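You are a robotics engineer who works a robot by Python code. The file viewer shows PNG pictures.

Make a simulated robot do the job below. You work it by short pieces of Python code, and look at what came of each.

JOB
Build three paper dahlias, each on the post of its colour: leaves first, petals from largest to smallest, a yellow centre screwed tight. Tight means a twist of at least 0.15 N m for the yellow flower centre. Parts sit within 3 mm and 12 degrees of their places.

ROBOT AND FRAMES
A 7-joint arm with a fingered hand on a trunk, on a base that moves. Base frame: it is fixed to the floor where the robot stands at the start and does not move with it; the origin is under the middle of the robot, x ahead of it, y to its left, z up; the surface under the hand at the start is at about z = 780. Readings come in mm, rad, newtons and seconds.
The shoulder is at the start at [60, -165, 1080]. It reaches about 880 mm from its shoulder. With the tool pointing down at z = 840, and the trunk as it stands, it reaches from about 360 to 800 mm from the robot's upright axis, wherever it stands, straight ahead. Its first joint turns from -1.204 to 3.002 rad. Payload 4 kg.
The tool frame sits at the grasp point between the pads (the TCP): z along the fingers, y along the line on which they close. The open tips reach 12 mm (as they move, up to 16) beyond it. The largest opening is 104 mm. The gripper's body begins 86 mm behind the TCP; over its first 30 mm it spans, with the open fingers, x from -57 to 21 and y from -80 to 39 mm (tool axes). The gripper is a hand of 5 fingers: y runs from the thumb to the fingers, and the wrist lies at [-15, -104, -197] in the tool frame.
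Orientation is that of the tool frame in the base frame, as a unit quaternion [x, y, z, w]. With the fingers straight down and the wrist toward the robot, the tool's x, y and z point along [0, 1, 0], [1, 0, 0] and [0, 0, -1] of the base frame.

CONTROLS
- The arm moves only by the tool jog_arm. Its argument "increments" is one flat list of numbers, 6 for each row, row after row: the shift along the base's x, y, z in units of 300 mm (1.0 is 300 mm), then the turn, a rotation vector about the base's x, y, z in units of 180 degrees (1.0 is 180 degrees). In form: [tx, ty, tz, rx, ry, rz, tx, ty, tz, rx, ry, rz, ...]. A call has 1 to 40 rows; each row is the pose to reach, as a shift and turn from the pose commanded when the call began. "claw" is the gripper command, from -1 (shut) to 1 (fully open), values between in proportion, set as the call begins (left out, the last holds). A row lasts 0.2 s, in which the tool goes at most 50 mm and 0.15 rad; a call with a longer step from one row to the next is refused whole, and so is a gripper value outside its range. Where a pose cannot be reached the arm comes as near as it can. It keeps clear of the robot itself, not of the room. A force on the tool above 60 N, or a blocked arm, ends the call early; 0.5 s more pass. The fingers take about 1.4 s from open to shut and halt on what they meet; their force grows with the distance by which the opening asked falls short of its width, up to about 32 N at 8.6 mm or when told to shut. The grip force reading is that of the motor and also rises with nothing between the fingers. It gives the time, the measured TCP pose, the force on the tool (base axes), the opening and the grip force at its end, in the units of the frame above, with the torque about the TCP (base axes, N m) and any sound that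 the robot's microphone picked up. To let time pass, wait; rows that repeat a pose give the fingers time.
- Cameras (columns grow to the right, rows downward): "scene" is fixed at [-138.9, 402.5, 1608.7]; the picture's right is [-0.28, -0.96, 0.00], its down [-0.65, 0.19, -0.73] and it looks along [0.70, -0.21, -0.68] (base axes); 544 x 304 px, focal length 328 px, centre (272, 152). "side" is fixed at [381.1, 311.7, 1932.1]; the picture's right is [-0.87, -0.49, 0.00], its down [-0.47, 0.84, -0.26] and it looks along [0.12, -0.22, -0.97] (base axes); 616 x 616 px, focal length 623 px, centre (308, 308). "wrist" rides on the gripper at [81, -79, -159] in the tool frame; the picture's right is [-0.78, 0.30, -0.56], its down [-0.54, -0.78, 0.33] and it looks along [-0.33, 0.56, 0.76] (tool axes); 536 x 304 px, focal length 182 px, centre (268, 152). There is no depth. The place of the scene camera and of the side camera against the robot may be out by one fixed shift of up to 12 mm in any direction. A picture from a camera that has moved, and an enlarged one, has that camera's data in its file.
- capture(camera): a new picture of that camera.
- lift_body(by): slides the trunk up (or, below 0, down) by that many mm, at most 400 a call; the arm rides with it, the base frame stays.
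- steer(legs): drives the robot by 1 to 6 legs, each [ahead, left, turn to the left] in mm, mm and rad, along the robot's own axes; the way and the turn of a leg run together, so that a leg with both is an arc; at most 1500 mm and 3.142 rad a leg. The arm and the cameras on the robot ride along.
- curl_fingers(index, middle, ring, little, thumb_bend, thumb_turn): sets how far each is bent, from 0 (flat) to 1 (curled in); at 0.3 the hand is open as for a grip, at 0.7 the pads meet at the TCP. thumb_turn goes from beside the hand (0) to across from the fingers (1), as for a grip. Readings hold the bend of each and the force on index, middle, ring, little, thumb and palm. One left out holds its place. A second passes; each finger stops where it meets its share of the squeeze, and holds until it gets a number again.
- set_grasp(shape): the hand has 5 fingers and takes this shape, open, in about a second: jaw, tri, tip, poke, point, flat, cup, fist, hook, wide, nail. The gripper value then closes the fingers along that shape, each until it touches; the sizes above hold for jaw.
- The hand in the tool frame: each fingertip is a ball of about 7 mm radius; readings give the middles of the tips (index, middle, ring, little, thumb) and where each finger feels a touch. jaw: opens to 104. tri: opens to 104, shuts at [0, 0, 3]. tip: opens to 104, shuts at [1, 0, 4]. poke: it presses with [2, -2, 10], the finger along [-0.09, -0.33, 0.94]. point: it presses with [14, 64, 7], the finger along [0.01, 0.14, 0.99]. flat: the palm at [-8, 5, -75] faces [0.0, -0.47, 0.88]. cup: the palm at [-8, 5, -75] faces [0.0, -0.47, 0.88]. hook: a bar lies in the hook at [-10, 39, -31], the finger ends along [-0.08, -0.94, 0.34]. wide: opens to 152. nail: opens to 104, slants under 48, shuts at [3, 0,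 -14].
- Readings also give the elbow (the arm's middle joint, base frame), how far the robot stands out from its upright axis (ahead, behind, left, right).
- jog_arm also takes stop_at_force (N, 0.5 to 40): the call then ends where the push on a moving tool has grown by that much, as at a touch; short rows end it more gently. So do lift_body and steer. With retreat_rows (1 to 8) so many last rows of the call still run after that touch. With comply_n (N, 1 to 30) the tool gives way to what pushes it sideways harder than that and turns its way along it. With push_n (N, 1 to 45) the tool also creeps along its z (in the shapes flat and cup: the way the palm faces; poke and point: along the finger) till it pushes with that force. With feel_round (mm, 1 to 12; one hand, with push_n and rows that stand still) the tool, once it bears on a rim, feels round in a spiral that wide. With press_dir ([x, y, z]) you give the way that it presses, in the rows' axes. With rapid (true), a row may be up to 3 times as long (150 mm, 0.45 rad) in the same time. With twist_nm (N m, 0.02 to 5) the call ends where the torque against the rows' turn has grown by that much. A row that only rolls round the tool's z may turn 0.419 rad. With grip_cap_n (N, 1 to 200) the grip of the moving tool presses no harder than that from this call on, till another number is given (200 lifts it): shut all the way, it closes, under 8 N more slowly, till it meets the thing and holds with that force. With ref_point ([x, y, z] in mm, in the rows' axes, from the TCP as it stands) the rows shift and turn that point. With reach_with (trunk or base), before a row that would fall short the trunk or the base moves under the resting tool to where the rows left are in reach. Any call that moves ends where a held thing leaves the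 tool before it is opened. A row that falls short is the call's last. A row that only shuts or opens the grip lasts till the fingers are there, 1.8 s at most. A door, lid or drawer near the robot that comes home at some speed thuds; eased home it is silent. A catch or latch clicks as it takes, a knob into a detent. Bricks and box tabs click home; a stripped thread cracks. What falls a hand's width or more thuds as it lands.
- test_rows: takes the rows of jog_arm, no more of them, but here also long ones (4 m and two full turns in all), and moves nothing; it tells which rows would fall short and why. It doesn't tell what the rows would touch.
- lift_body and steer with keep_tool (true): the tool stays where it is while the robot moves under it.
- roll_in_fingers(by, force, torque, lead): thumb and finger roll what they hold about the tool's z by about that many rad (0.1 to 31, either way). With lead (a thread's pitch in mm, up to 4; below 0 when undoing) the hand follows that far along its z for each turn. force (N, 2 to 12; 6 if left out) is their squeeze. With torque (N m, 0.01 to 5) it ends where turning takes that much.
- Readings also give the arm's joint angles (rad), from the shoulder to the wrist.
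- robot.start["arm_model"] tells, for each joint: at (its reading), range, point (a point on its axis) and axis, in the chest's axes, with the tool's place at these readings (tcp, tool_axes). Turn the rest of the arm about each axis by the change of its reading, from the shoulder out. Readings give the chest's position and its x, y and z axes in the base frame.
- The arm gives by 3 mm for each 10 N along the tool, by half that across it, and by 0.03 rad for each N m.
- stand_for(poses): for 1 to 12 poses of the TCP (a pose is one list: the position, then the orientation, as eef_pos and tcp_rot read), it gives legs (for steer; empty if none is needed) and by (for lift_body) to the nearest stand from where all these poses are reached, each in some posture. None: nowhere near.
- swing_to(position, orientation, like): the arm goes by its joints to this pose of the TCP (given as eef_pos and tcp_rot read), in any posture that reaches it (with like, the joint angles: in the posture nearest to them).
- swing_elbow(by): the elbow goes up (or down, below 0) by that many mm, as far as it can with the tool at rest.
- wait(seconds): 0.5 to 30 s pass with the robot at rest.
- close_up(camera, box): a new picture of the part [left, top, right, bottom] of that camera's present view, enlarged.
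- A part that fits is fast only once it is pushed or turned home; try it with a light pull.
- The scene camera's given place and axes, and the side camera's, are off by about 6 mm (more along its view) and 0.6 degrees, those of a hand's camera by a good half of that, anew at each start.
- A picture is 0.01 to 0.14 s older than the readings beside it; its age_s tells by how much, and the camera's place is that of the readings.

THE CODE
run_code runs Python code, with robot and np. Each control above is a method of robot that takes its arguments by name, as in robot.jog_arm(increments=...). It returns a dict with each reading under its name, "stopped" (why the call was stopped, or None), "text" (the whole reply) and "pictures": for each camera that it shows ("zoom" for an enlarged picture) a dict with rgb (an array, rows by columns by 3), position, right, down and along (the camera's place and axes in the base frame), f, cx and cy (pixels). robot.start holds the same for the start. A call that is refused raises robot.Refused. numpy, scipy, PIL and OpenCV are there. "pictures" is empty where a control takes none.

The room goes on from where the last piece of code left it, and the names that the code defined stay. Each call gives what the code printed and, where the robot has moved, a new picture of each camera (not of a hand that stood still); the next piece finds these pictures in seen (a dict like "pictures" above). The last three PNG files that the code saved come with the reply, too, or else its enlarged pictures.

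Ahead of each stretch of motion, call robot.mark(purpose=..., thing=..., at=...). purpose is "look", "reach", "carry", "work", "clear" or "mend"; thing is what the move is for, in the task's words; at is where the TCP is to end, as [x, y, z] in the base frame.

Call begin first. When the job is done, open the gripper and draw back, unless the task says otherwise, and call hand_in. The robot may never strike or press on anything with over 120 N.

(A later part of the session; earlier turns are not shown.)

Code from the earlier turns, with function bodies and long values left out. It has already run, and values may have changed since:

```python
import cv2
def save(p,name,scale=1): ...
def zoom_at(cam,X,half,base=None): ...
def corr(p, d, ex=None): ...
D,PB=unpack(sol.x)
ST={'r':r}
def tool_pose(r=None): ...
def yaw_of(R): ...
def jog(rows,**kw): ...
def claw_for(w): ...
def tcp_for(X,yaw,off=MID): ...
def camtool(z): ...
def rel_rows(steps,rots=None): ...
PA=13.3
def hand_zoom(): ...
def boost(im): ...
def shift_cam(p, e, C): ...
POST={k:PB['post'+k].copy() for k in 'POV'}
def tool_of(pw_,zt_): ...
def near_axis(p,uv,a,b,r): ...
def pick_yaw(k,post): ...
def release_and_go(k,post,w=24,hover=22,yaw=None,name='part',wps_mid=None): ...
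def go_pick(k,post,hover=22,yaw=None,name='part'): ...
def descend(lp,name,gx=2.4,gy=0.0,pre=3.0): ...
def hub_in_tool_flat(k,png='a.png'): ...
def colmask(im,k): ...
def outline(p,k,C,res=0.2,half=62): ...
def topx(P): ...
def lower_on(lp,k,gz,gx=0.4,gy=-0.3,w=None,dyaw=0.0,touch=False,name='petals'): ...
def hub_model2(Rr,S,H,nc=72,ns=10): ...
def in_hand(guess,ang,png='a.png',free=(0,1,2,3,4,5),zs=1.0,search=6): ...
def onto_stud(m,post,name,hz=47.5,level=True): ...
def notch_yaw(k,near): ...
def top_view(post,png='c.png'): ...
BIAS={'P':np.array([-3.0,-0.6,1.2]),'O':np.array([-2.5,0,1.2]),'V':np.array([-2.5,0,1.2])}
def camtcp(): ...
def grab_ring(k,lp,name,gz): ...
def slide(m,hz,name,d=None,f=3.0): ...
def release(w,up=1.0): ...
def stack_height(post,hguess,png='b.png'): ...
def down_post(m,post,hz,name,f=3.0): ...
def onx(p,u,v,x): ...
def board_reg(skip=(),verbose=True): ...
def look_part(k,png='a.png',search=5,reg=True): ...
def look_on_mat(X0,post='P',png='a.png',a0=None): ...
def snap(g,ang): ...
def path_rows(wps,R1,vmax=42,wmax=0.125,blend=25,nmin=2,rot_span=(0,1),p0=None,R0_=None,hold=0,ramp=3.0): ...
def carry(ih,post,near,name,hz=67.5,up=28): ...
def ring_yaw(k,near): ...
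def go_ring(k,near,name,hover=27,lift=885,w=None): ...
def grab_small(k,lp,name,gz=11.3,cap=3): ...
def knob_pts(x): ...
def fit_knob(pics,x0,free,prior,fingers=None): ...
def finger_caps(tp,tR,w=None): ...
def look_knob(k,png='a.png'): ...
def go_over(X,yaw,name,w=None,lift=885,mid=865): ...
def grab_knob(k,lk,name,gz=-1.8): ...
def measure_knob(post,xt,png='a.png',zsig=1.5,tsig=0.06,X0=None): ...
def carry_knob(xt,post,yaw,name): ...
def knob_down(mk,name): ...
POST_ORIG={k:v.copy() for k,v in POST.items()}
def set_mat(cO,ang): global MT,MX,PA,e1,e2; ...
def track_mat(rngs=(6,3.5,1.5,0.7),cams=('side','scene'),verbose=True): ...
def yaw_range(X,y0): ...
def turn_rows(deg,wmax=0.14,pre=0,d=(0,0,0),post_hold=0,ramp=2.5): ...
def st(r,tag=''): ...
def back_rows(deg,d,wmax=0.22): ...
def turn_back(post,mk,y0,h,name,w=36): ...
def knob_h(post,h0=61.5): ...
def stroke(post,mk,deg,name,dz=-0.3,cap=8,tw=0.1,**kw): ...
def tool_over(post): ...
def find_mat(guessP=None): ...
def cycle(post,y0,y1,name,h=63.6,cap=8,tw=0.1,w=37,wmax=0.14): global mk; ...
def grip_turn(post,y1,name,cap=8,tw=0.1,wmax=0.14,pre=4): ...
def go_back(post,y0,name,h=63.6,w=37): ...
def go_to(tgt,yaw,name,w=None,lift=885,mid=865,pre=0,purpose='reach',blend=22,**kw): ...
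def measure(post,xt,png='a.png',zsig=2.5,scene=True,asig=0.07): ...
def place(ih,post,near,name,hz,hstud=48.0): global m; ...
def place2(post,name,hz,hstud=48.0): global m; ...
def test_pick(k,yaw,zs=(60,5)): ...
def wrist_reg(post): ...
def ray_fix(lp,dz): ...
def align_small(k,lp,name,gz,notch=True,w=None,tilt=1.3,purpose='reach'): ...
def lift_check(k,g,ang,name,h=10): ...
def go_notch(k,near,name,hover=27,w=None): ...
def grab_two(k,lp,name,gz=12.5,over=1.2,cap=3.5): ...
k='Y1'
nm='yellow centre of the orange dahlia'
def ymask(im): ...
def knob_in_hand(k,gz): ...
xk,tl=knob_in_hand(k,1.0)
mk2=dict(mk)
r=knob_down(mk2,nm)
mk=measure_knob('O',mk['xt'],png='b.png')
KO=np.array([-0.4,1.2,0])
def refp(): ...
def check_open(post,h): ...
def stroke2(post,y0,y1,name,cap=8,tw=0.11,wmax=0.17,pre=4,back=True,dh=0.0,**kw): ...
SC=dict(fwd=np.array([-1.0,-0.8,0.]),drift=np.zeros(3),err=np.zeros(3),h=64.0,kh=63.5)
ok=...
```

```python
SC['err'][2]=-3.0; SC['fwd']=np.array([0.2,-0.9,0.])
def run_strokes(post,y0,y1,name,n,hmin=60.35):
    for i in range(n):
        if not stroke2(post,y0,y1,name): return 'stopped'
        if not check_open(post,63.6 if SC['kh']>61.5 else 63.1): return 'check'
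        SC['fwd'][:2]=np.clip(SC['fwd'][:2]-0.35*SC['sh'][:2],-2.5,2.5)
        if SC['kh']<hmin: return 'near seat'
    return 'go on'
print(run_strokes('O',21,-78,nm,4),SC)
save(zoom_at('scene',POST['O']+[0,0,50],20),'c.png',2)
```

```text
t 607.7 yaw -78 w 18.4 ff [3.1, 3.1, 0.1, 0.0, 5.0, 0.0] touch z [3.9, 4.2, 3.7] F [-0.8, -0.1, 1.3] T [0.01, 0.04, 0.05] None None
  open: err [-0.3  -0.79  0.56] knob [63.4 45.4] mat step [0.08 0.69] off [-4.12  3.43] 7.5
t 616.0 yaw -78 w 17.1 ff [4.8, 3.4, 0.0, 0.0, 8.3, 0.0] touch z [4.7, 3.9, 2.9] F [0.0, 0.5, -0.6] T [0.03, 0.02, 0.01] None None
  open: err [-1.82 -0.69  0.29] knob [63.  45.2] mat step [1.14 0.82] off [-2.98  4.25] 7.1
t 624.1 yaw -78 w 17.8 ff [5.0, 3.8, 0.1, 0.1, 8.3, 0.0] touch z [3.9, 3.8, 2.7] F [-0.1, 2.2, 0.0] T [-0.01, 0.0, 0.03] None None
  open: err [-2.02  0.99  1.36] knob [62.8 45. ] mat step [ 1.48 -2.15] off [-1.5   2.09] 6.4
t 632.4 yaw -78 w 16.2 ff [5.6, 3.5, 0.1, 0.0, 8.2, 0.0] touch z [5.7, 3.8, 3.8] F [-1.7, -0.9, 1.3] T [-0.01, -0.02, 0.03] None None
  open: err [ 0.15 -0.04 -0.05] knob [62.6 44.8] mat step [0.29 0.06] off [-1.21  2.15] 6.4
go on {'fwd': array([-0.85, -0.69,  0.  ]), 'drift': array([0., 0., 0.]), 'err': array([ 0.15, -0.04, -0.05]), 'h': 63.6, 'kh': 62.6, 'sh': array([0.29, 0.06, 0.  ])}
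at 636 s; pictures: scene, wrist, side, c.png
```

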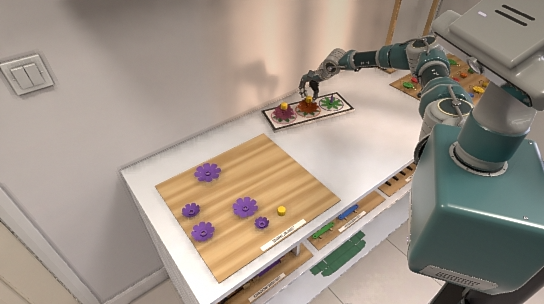

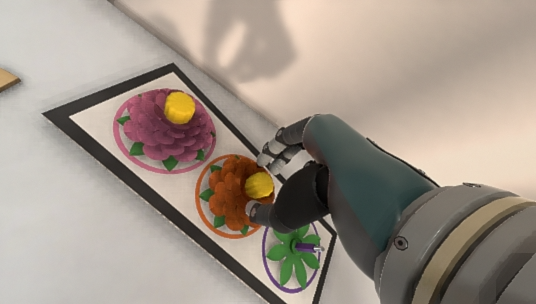

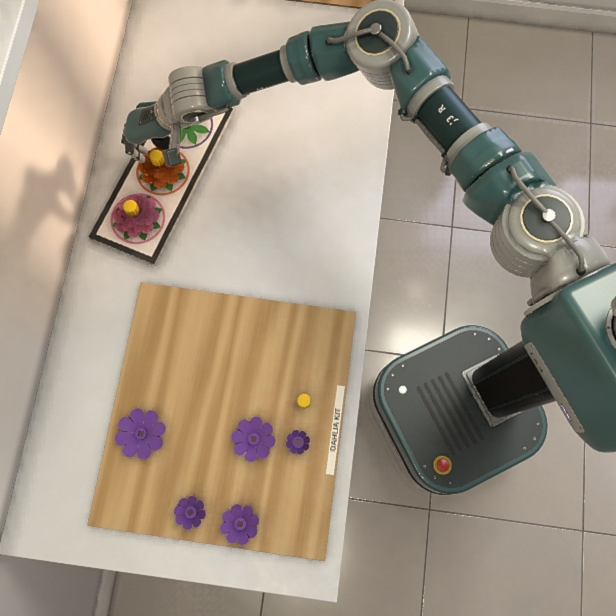

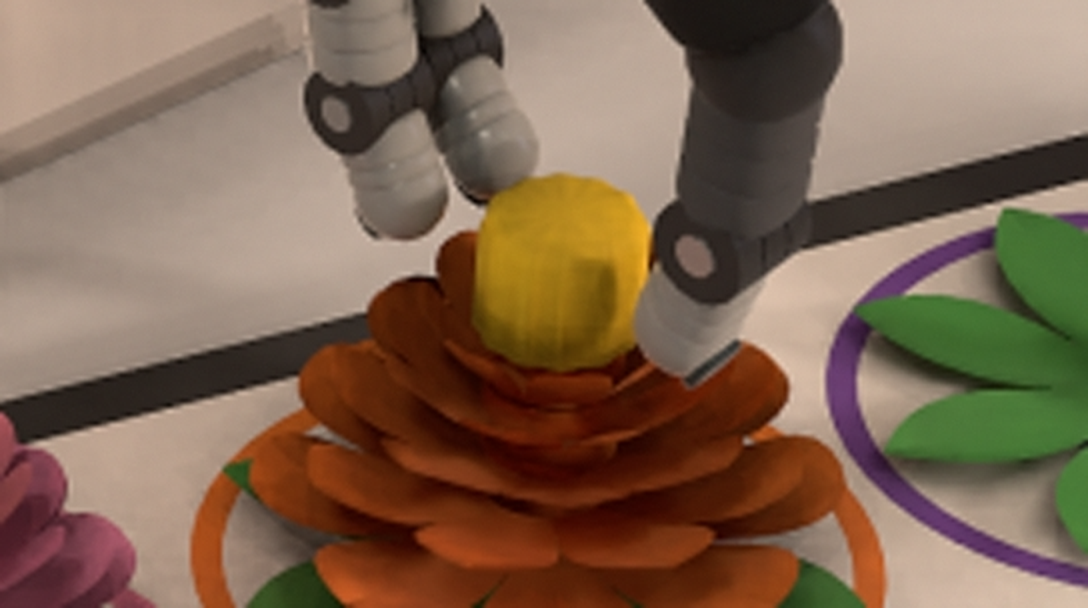

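```python
print(run_strokes('O',21,-78,nm,5),SC['fwd'])
```

```text
t 640.5 yaw -78 w 20.4 ff [4.7, 2.6, 0.0, 0.1, 7.9, 0.0] touch z [4.3, 2.5, 2.8] F [0.6, 1.3, 0.6] T [0.02, 0.0, 0.04] None None
  open: err [-0.34  0.28 -0.18] knob [62.2 44.5] mat step [-0.04  0.8 ] off [-1.25  2.95] 6.2
t 648.2 yaw -78 w 18.7 ff [3.8, 2.6, 0.0, 0.1, 5.4, 0.1] touch z [4.4, 3.8, 2.7] F [-1.5, -0.8, 0.7] T [-0.03, 0.0, 0.0] None None
  open: err [ 0.58 -0.68 -0.86] knob [62.  44.2] mat step [ 0.  -0.4] off [-1.24  2.55] 6.1
t 656.3 yaw -78 w 20.3 ff [3.7, 4.9, 0.0, 0.0, 6.8, 0.1] touch z [4.2, 4.3, 3.1] F [-0.2, -1.0, -0.2] T [-0.06, 0.0, 0.01] None None
  open: err [-0.7  -0.97  0.25] knob [61.7 44. ] mat step [0.3  0.76] off [-0.94  3.31] 6.0
t 664.9 yaw -78 w 21.7 ff [4.0, 3.7, 0.1, 0.0, 6.0, 0.0] touch z [4.6, 4.7, 2.1] F [0.4, -1.0, 0.2] T [-0.04, 0.0, -0.01] None None
  open: err [ 0.21  0.   -0.  ] knob [61.3 43.5] mat step [-0.72  0.51] off [-1.66  3.82] 5.5
t 673.0 yaw -78 w 17.8 ff [5.0, 4.5, 0.0, 0.1, 7.2, 0.0] touch z [4.7, 3.7, 3.0] F [-0.6, -2.1, 1.3] T [-0.02, -0.01, 0.01] None None
  open: err [ 0.99 -0.28  0.17] knob [61.2 43.4] mat step [-0.82 -0.62] off [-2.48  3.21] 5.4
go on [-0.4  -1.06  0.  ]
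at 677 s; pictures: scene, wrist, side, 1412_zoom.png, 1413_zoom.png, 1414_zoom.png
```

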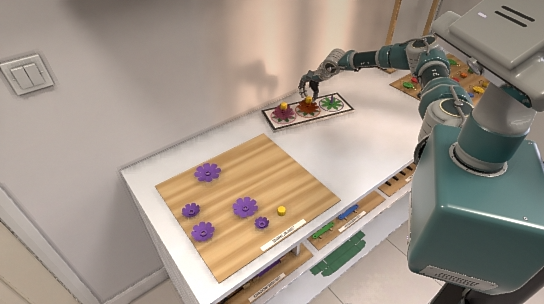

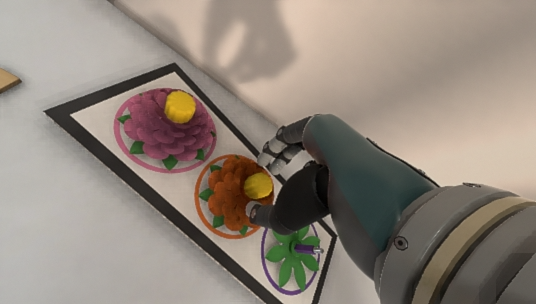

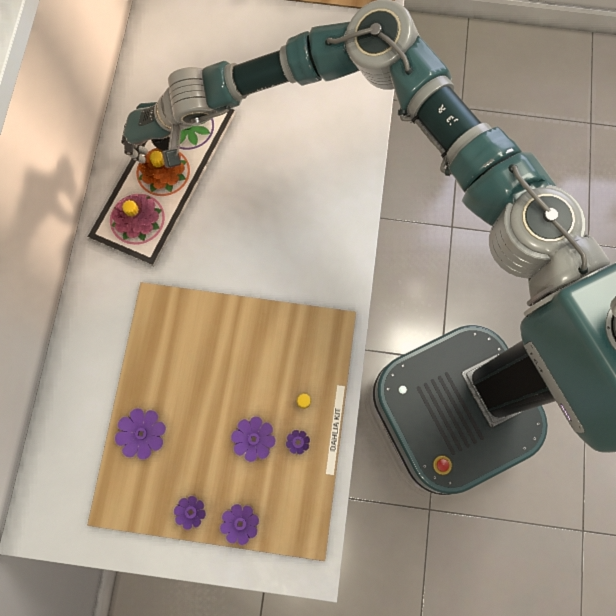

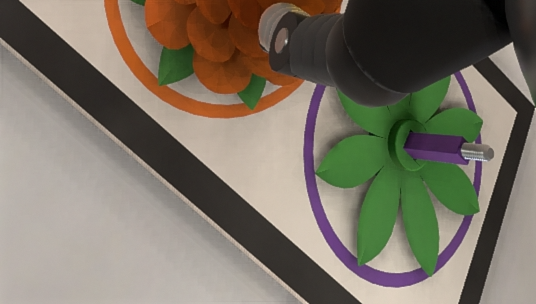

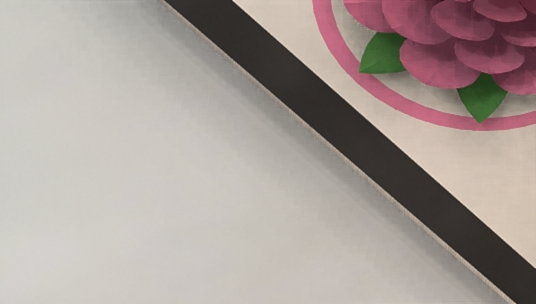

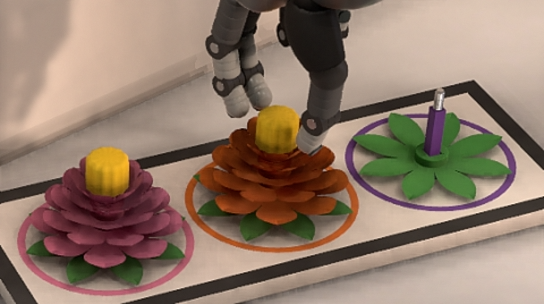

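```python
print(run_strokes('O',21,-78,nm,5,hmin=60.15),SC['fwd'])
save(zoom_at('scene',POST['O']+[0,0,50],20),'c.png',2)
```

```text
t 680.9 yaw -78 w 17.7 ff [3.5, 5.6, 0.1, 0.0, 7.2, 0.1] touch z [4.0, 3.9, 3.1] F [-2.3, -1.0, 0.4] T [0.0, 0.01, -0.01] None None
  open: err [-1.03 -1.01 -0.61] knob [61.  43.2] mat step [1.01 1.19] off [-1.47  4.39] 5.2
t 689.5 yaw -78 w 20.1 ff [2.1, 2.3, 0.1, 0.0, 4.7, 0.0] touch z [2.7, 3.8, 3.1] F [-0.4, 0.1, -0.9] T [0.01, -0.02, 0.01] None None
  open: err [0.34 0.37 0.6 ] knob [60.7 43.3] mat step [-0.78 -0.83] off [-2.25  3.57] 4.7
t 698.6 yaw -78 w 19.7 ff [1.3, 3.9, 0.0, 0.0, 5.7, 0.0] touch z [4.0, 3.8, 3.0] F [-1.7, 0.4, 0.0] T [0.01, 0.0, 0.04] None None
  open: err [ 0.44 -1.39 -0.11] knob [60.5 43.3] mat step [0.63 1.83] off [-1.62  5.4 ] 4.2
t 707.4 yaw -78 w 18.2 ff [5.1, 2.8, 0.0, 0.0, 7.8, 0.0] touch z [3.6, 4.4, 3.0] F [-0.5, 0.4, -1.3] T [-0.01, -0.02, 0.02] None None
  open: err [-0.99 -0.69 -0.12] knob [60.2 43.2] mat step [0.27 0.19] off [-1.35  5.59] 3.7
t 716.2 yaw -78 w 18.0 ff [3.4, 4.3, 0.1, 0.1, 7.3, 0.1] touch z [4.6, 4.4, 2.1] F [0.3, 0.3, 1.0] T [-0.03, -0.02, 0.03] None None
  open: err [-0.32  2.04 -0.4 ] knob [59.9 42.9] mat step [ 0.35 -0.94] off [-1.    4.65] 3.6
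near seat [-0.92 -1.57  0.  ]
at 720 s; pictures: scene, wrist, side, c.png
```

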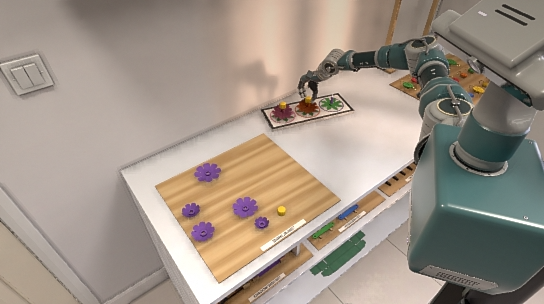

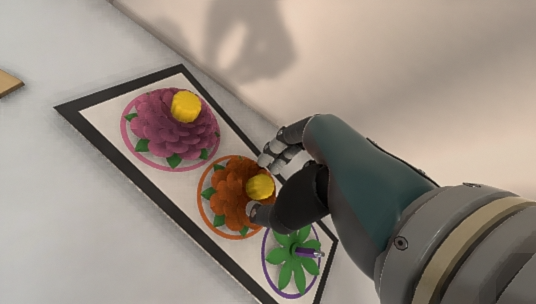

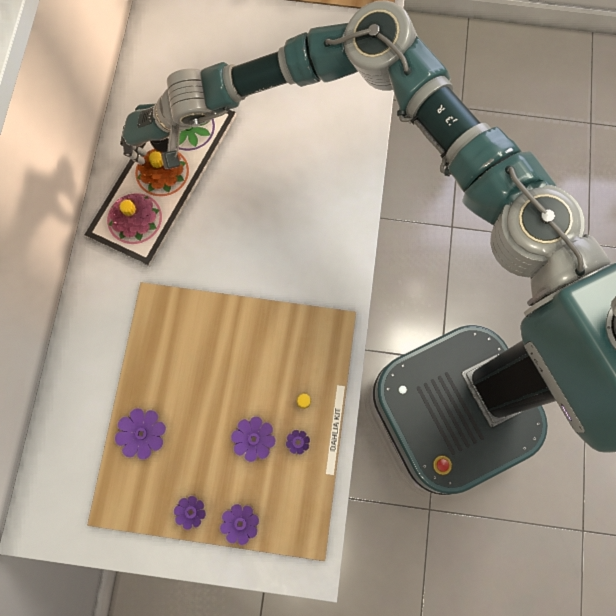

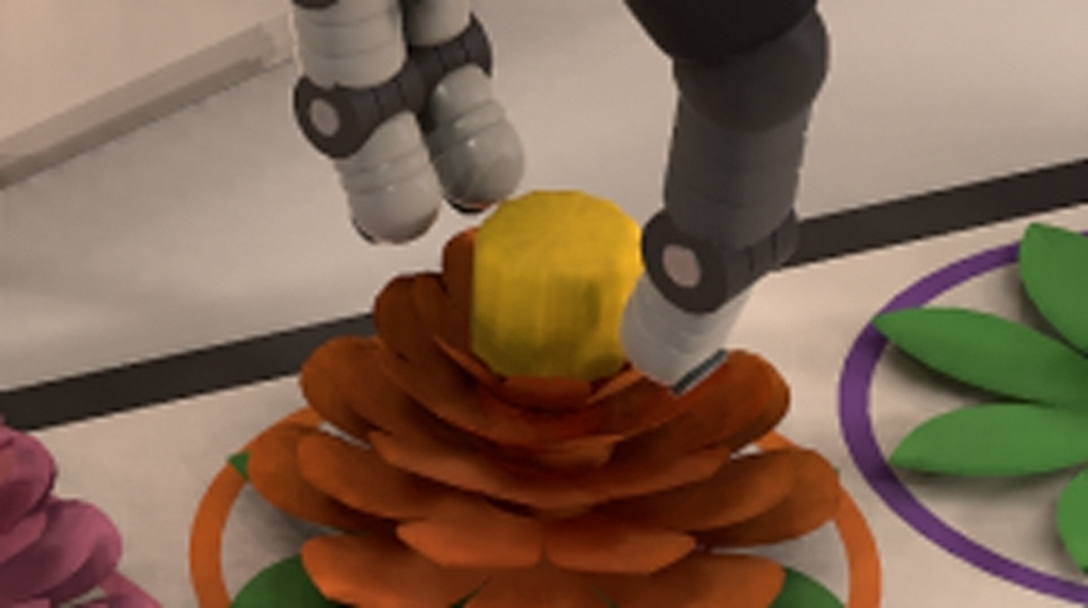

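```python
SC['fwd']=np.array([-1.2,-1.2,0.])
ok=stroke2('O',21,-78,nm,cap=13,tw=0.11,wmax=0.12,pre=5)
print(ok)
if ok: ok=check_open('O',62.8)
else:
    track_mat(); mk=measure_knob('O',None,X0=POST['O']+[0,0,59.6],zsig=2,png='a.png'); print(knob_h('O',60))
save(zoom_at('scene',POST['O']+[0,0,50],20),'c.png',2)
```

```text
t 726.0 yaw -62 w 17.6 ff [8.1, 5.9, 0.0, 0.0, 11.8, 0.0] touch z [3.9, 3.3, 3.4] F [-0.5, 0.2, 1.5] T [0.0, -0.03, 0.08] stopped in row 19: the torque grew by the amount asked; the commanded pose is now the measured one None
False
mat 885 1234 angle 2.78 shift from start: P [19.58  6.71] O [-0.83  3.8 ] V [-21.18   0.94]
reg 422 [ 0.36 -0.12 -0.35] tool [-1.59  2.07 62.91] knob top [ 0.56  2.69 59.76] bottom [-0.36 -1.59 43.02] tilt [-14.33   3.09] [(39, 41), (14, 46)] in tool [2.2  0.48 3.14]
[59.7 42.2]
at 726 s; pictures: scene, wrist, side, a.png, c.png
```

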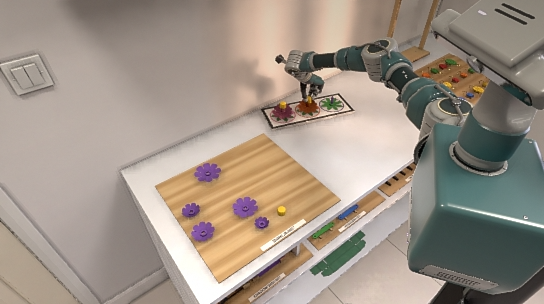

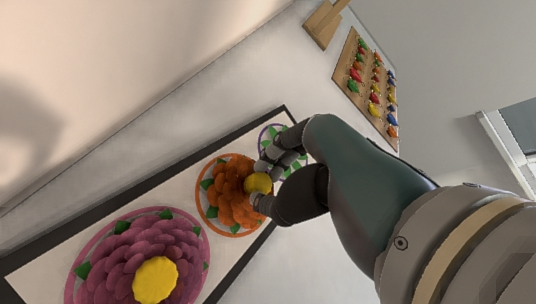

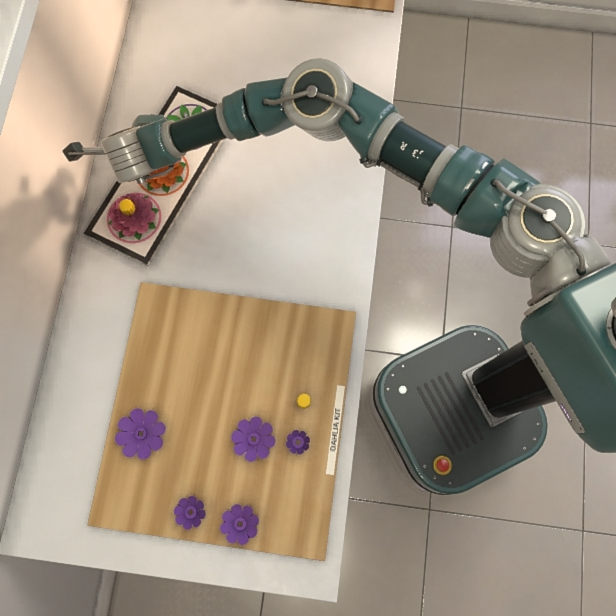

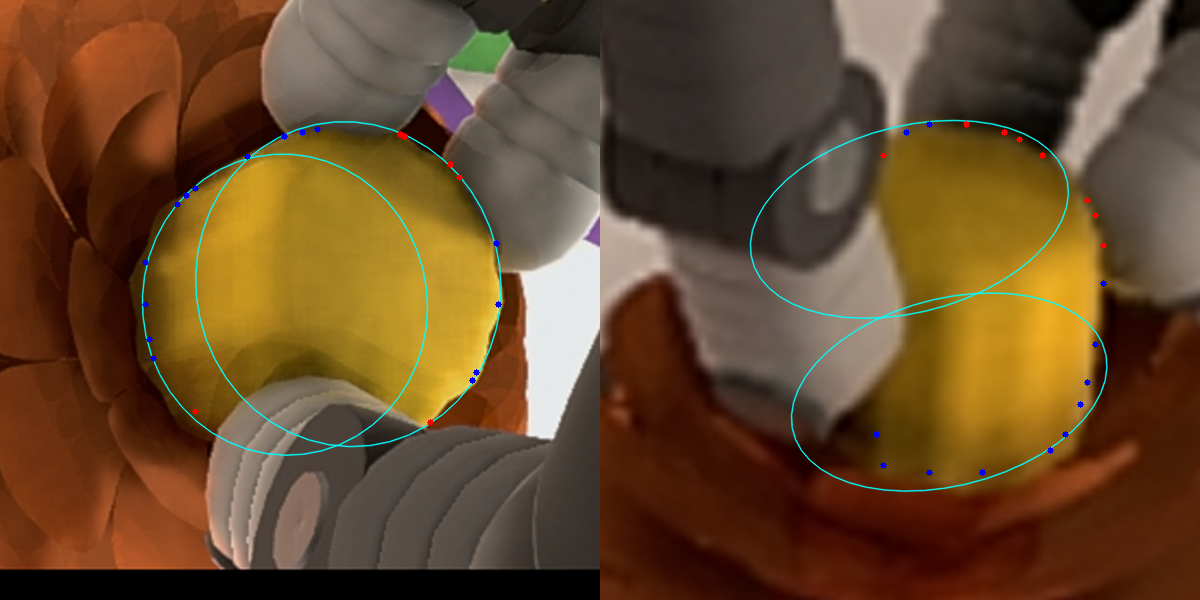

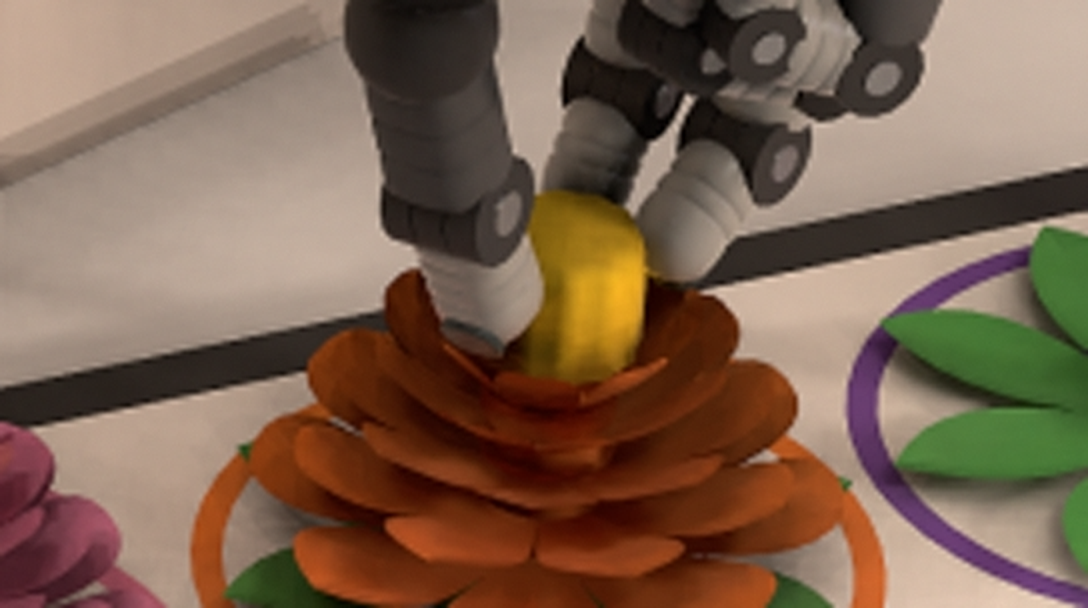

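```python
def final_tighten(post,name,y0=0,push=4,tw=0.21):
    global r
    mk=tool_over(post)
    tgt=tcp_for(POST[post]+[0,0,62.9],y0,[-0.2,0.5,0]); d=tgt-mk['tp']-np.array([-0.5,-0.6,-0.3])
    if np.linalg.norm(d)>7: print('CHECK',d); return False
    robot.mark(purpose='work',thing=name,at=[float(v) for v in tgt])
    r=jog(back_rows(y0-yaw_of(tool_pose()[1]),d),claw=claw_for(39)); st(r,'back')
    track_mat(verbose=False); mk=tool_over(post); e=mk['tp']-tcp_for(POST[post]+[0,0,62.7],y0,[-0.2,0.5,0]); print('err',e)
    if np.linalg.norm(e[:2])>3 or abs(e[2])>1.8: print('CHECK'); return False
    r=jog(rel_rows([-0.75*e]*10),claw=-1,grip_cap_n=22); st(r,'shut')
    tz=[t[2] for t in r['touch'] if t is not None]
    if len(tz)!=3 or max(tz)>7: print('CHECK'); return False
    r=jog(turn_rows(-62,wmax=0.075,ramp=1.0),twist_nm=tw,push_n=push); st(r,'tighten'); print(r['fingertips'])
    track_mat(); return True
print(final_tighten('O',nm))
save(boost(hand_zoom()['rgb']),'b.png',1.6); save(zoom_at('scene',POST['O']+[0,0,50],20),'c.png',2)
```

```text
tool [-1.58  2.07 62.91] 421
back t 729.3 stop: None yaw -0.0 w 38.4 F [-0.7, -0.1, 0.6] T [-0.03, 0.01, 0.0] ff [0.0, 0.0, 0.1, 0.0, 0.1, 0.0] None None
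  tool [-0.66 -0.09 63.92] 504
err [-0.16 -0.29  1.22]
shut t 732.0 stop: None yaw -0.1 w 17.2 F [-1.7, 1.8, 0.2] T [-0.01, -0.02, -0.03] ff [10.8, 9.1, 0.1, 0.1, 20.4, 0.0] [[7.3, 11.4, 4.1], [-7.0, 10.7, 3.2], None, None, [-0.2, -11.6, 3.6]] None
tighten t 737.4 stop: stopped in row 13: the torque grew by the amount asked; the commanded pose is now the measured one yaw -45.1 w 16.6 F [-1.0, 0.1, 2.0] T [0.04, -0.07, 0.23] ff [16.3, 10.7, 0.1, 0.0, 21.8, 0.0] [[6.9, 13.1, 4.5], [-5.0, 12.8, 3.4], None, None, [2.5, -12.2, 3.3]] None
[[8.9, 15.2, 4.0], [-7.8, 16.0, 2.5], [-25.2, -3.2, -65.7], [-37.0, -5.0, -70.1], [0.7, -15.9, 2.9]]
mat 863 1215 angle 2.17 shift from start: P [23.58  6.45] O [1.98 3.49] V [-19.57   0.57]
True
at 737 s; pictures: scene, wrist, side, b.png, c.png
```

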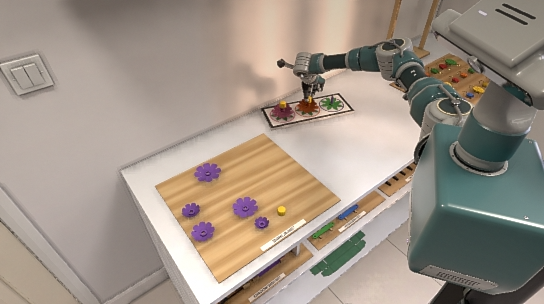

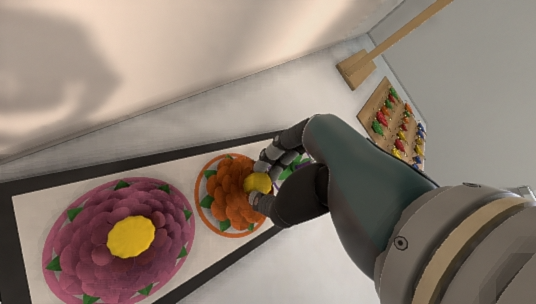

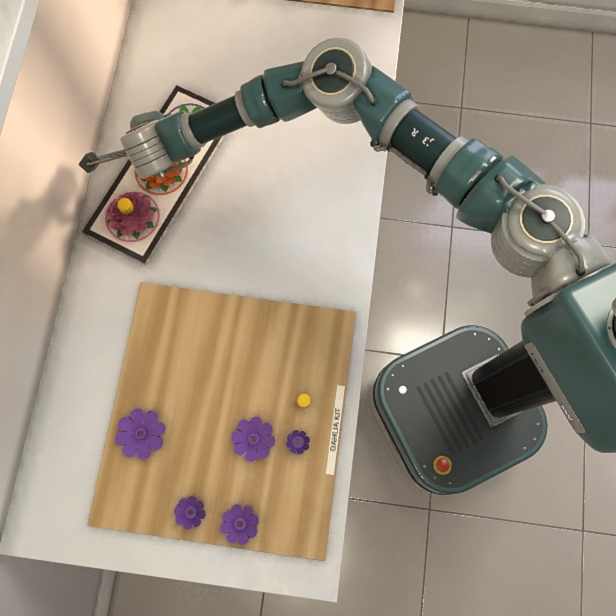

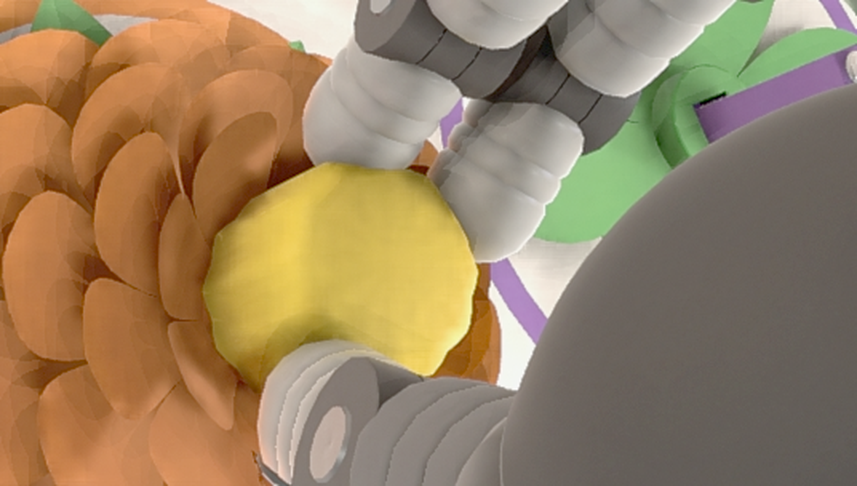

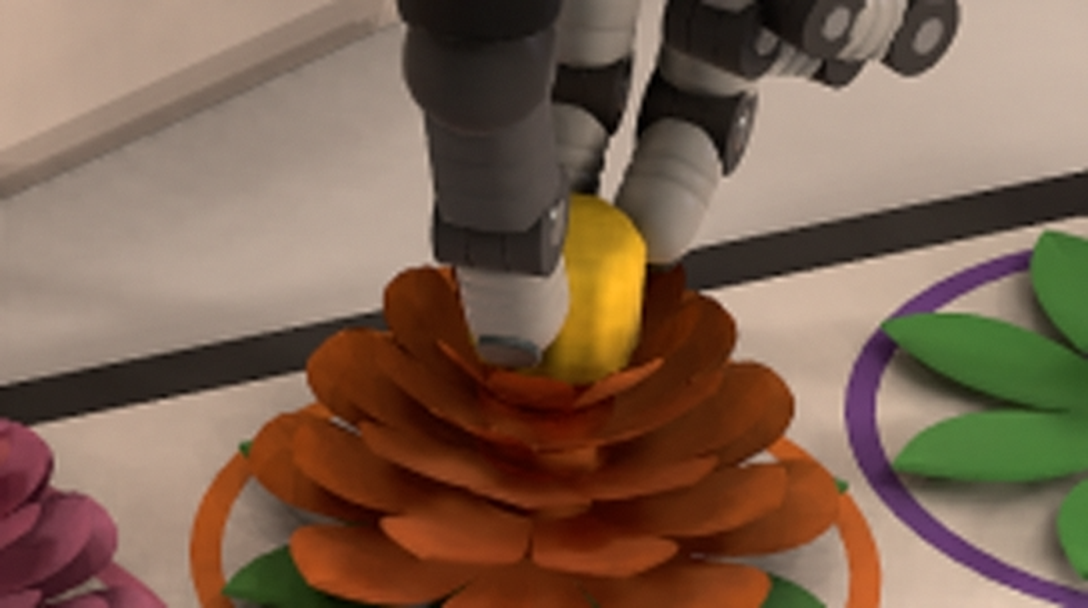

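```python
robot.mark(purpose='clear',thing=nm,at=[float(v) for v in tool_pose()[0]+[0,0,2]])
r=jog(rel_rows([[0,0,.5],[0,0,1.5]]),claw=claw_for(42)); st(r,'open')
k='V1'; nm='largest purple petals'
r=go_notch(k,21,nm)
if r:
    r=robot.set_grasp(shape='tip'); ST['r']=r
    lp=look_part(k); track_mat(); top_view('O')
```

```text
open t 739.1 stop: None yaw -45.5 w 41.8 F [0.3, 0.0, 0.0] T [-0.01, -0.03, 0.01] ff [0.1, 0.1, 0.1, 0.0, 0.0, 0.0] None None
at [669.1, 395.8, 823.4] None yaw 21.1 w 41.8 [1.424, 0.597, -1.848, 1.222, -2.272, 1.063, -1.59]
board reg ['V4'] [ 1.43  0.42 -0.14 -0.   -0.07 -0.24] sd z 1.19 res 0.1
V1 seen-off [ 1.14 -0.72] dz by size 0.81 ang 21.3 21.2 score 6.4 152 157 in tool [-0.52 -0.77 34.24] tool [670.06 397.78 824.62] eef [669.2, 395.8, 823.6]
mat 938 1228 angle 2.19 shift from start: P [23.64  6.43] O [2.08 3.47] V [-19.43   0.56]
at 749 s; pictures: scene, wrist, side, a.png, c.png
```

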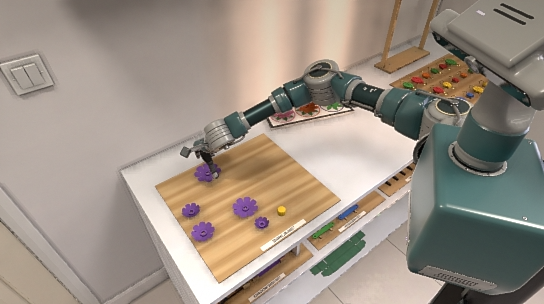

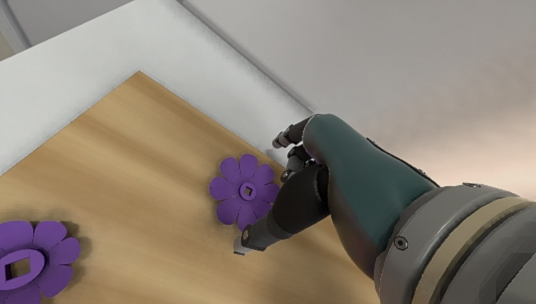

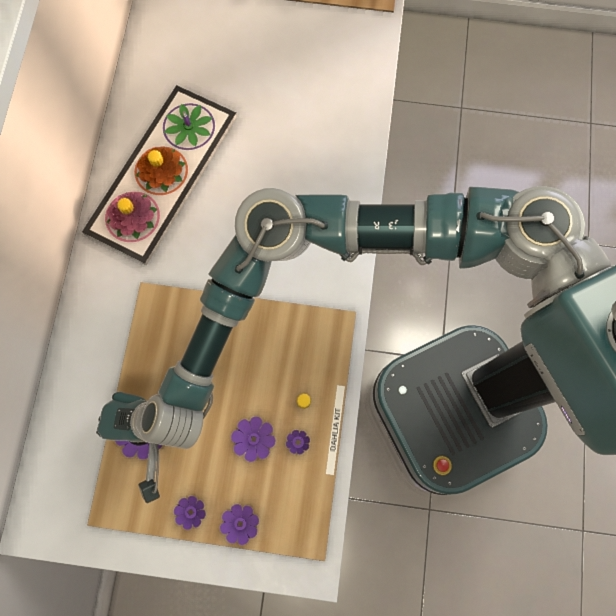

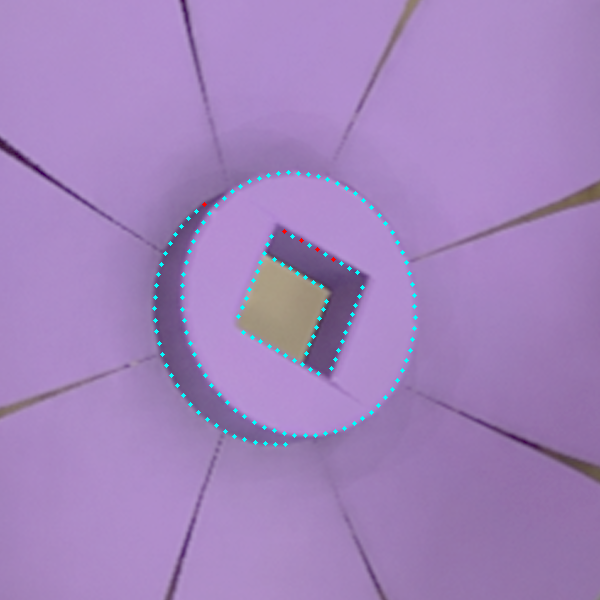

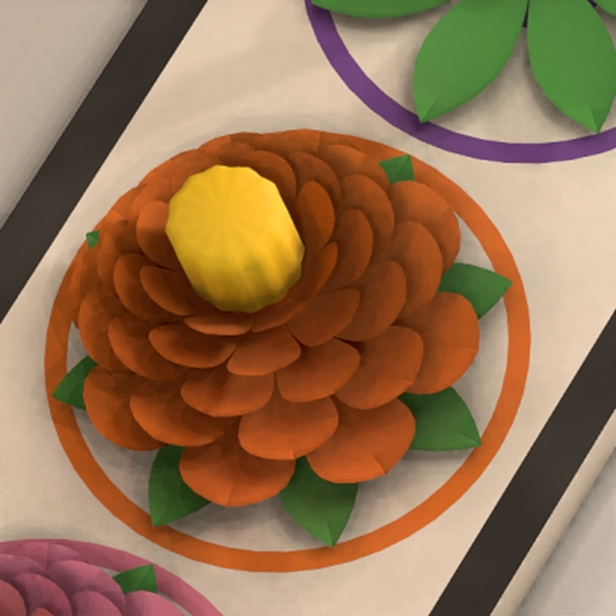

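```python
ray_fix(lp,-0.5)
BIAS['V']=np.array([-3.5,-0.3,1.4])
g=grab_ring(k,lp,nm,5.1)
ih,ok=lift_check(k,g-[0,0,1.5],lp['x'][5],nm)
if ok: ok=place(ih,'V',2,nm,17.5)
print(ok); st(ST['r'])
```

```text
down [667.7, 395.4, 795.4] [0.5, -0.2, 1.7] [0.7, 0.0, 0.0, 0.0, 0.3, 0.0] [[-0.2, 51.4, 9.7], None, None, None, [0.0, -53.2, 9.9]] None [0.5, 51.9, 3.8] [-0.1, -53.3, 2.7]
cam tcp [669.44 397.07 796.11]
shut 71.3 [-0.6, -0.1, 3.9] [3.7, 0.1, 0.0, 0.1, 4.5, 0.1] [[2.1, 44.7, 7.3], None, None, None, [2.6, -43.4, 6.2]] [-0.2, 43.5, 3.1] [0.2, -42.3, 2.6]
lift t 753.8 stop: None yaw 21.0 w 69.1 F [-0.6, 0.0, 0.1] T [0.02, -0.02, 0.02] ff [5.4, 0.1, 0.1, 0.0, 5.5, 0.0] [[0.3, 40.2, 2.2], None, None, None, [0.6, -38.0, 0.9]] None
in hand [-0.09  2.67  3.66] tilt [-2.15  1.13] hole-yaw -0.4 [10.43  9.    6.2 ] score 5.6 152 158
over post [915.5, -171.3, 866.3] None 68.8 [6.5, 0.1, 0.0, 0.0, 5.9, 0.0] [[0.4, 38.7, 1.9], None, None, None, [0.9, -38.0, 0.9]] yaw 2.6 [1.375, 1.651, -1.815, 1.157, -1.789, 0.6, -2.489]
reg 387 429 tool [-1.32  2.66 72.26] 3.0 | hub-post [ 0.38  3.05 69.02] tilt [-3.7   2.27] dang -0.2 hole 9.13 [(147, 157), (103, 153)] in tool [0.31 1.7  3.25]
on stud None [0.0, -0.1, 0.1] [6.5, 0.1, 0.0, 0.1, 5.7, 0.1]
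reg 353 407 tool [-3.14 -1.38 50.62] 2.9 | hub-post [-2.12 -0.18 48.78] tilt [-1.19  2.22] dang -2.0 hole 8.99 [(121, 127), (79, 119)] in tool [1.05 1.01 1.94]
down post None [-1.4, 0.3, 0.6] [6.7, 0.0, 0.0, 0.1, 7.1, 0.1] 67.4
reg 316 339 tool [-0.61 -1.47 20.41] 2.7 | hub-post [-0.08 -0.04 19.43] tilt [0.44 1.42] dang 0.7 hole 9.7 [(84, 92), (45, 89)] in tool [1.35 0.55 1.07]
True
 t 764.1 stop: None yaw 2.8 w 67.4 F [-1.4, 0.3, 0.6] T [0.0, -0.03, 0.0] ff [6.7, 0.0, 0.0, 0.1, 7.1, 0.1] [[0.3, 37.1, 2.0], None, None, None, [1.7, -37.8, -0.2]] None
at 764 s; pictures: scene, wrist, side, a.png, b.png, c.png
```

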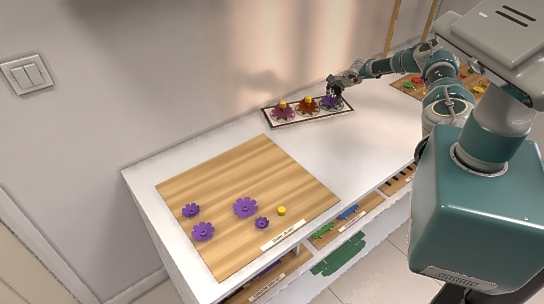

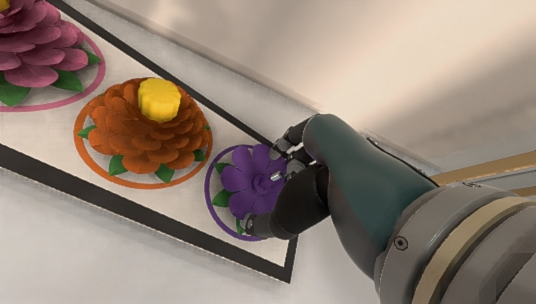

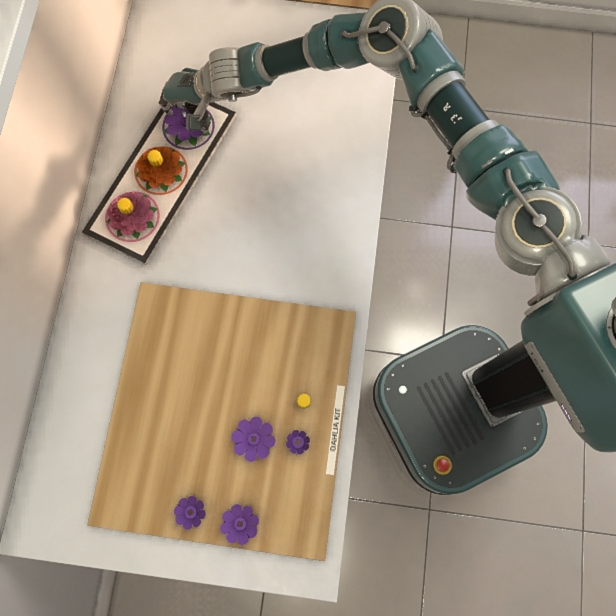

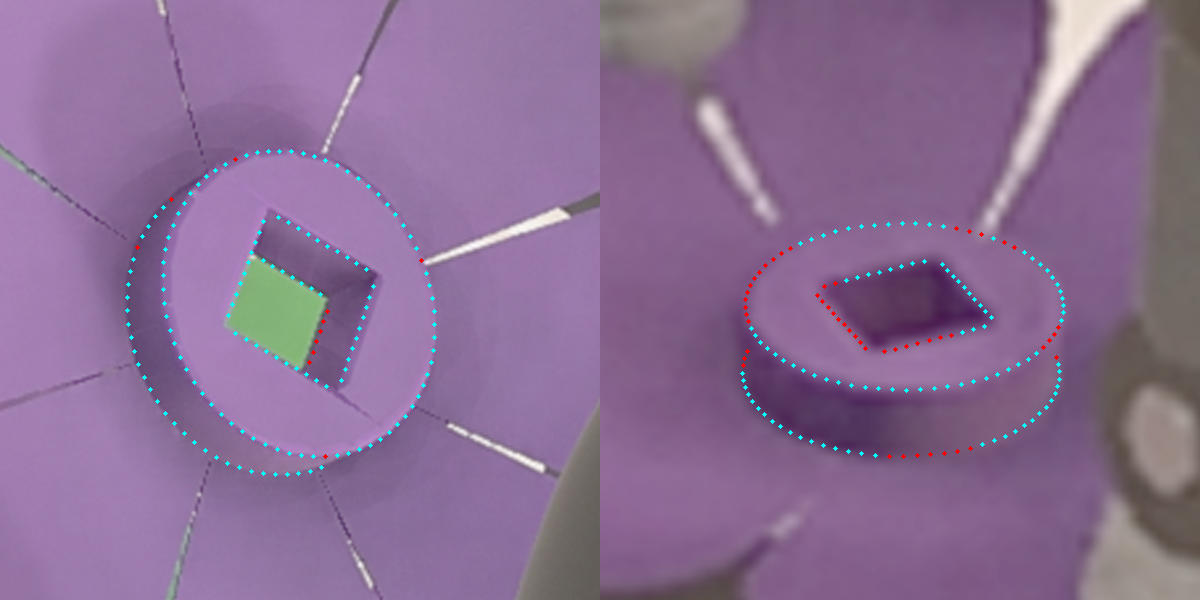

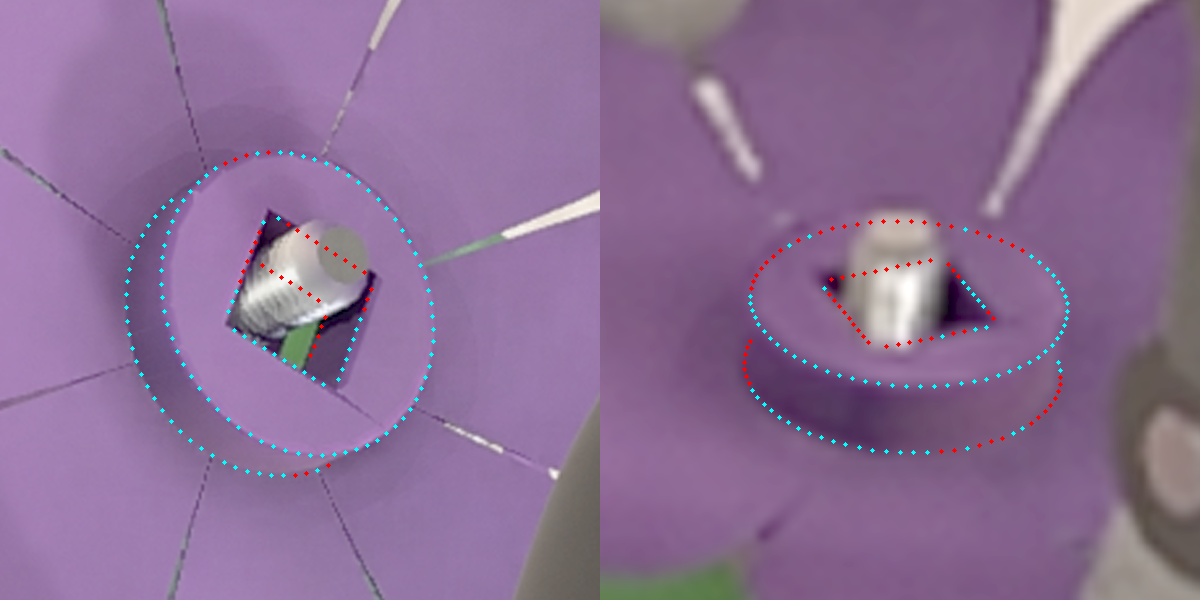

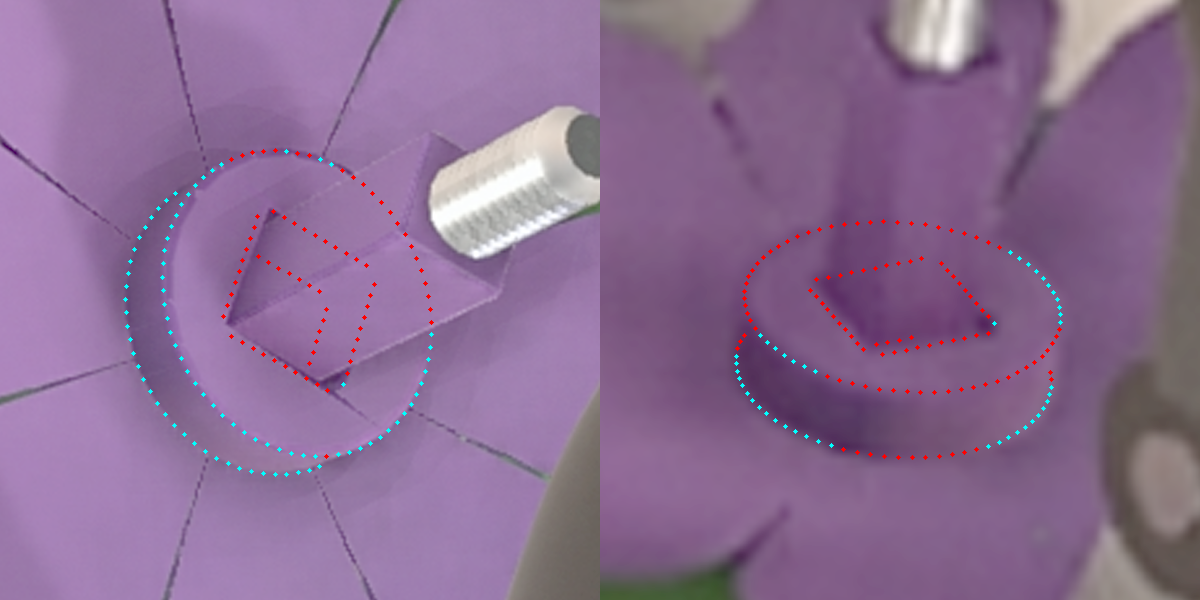

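```python
release(90); h=stack_height('V',13.6)
if abs(h-14)<1.9:
    k='V2'; nm='second purple petals'
    r=go_notch(k,-1.5,nm)
    if r: lp=look_part(k); track_mat(); top_view('V')
```

```text
open 94.3 [-0.4, 0.6, -0.3] None [0.0, 0.0, 0.0, 0.0, 0.1, 0.0] [-0.8, 47.8, 5.2] [0.0, -52.7, 3.4]
stack top [ 0.9  -0.31 12.31] 73 89
at [485.8, 307.1, 826.9] None yaw -1.5 w 94.3 [1.309, 0.59, -1.744, 1.826, -2.36, 1.758, -0.848]
board reg ['V3', 'V4', 'V5'] [ 0.16  1.41 -1.42 -0.   -0.11  0.71] sd z 0.21 res 0.1
V2 seen-off [0.01 0.02] dz by size 0.39 ang 21.4 21.0 score 6.6 153 157 in tool [-2.22 -1.45 34.4 ] tool [486.77 309.07 824.79] eef [485.8, 307.1, 826.9]
mat 586 969 angle 2.38 shift from start: P [23.84  6.47] O [2.67 3.52] V [-18.46   0.63]
at 771 s; pictures: scene, wrist, side, b.png, a.png, c.png
```

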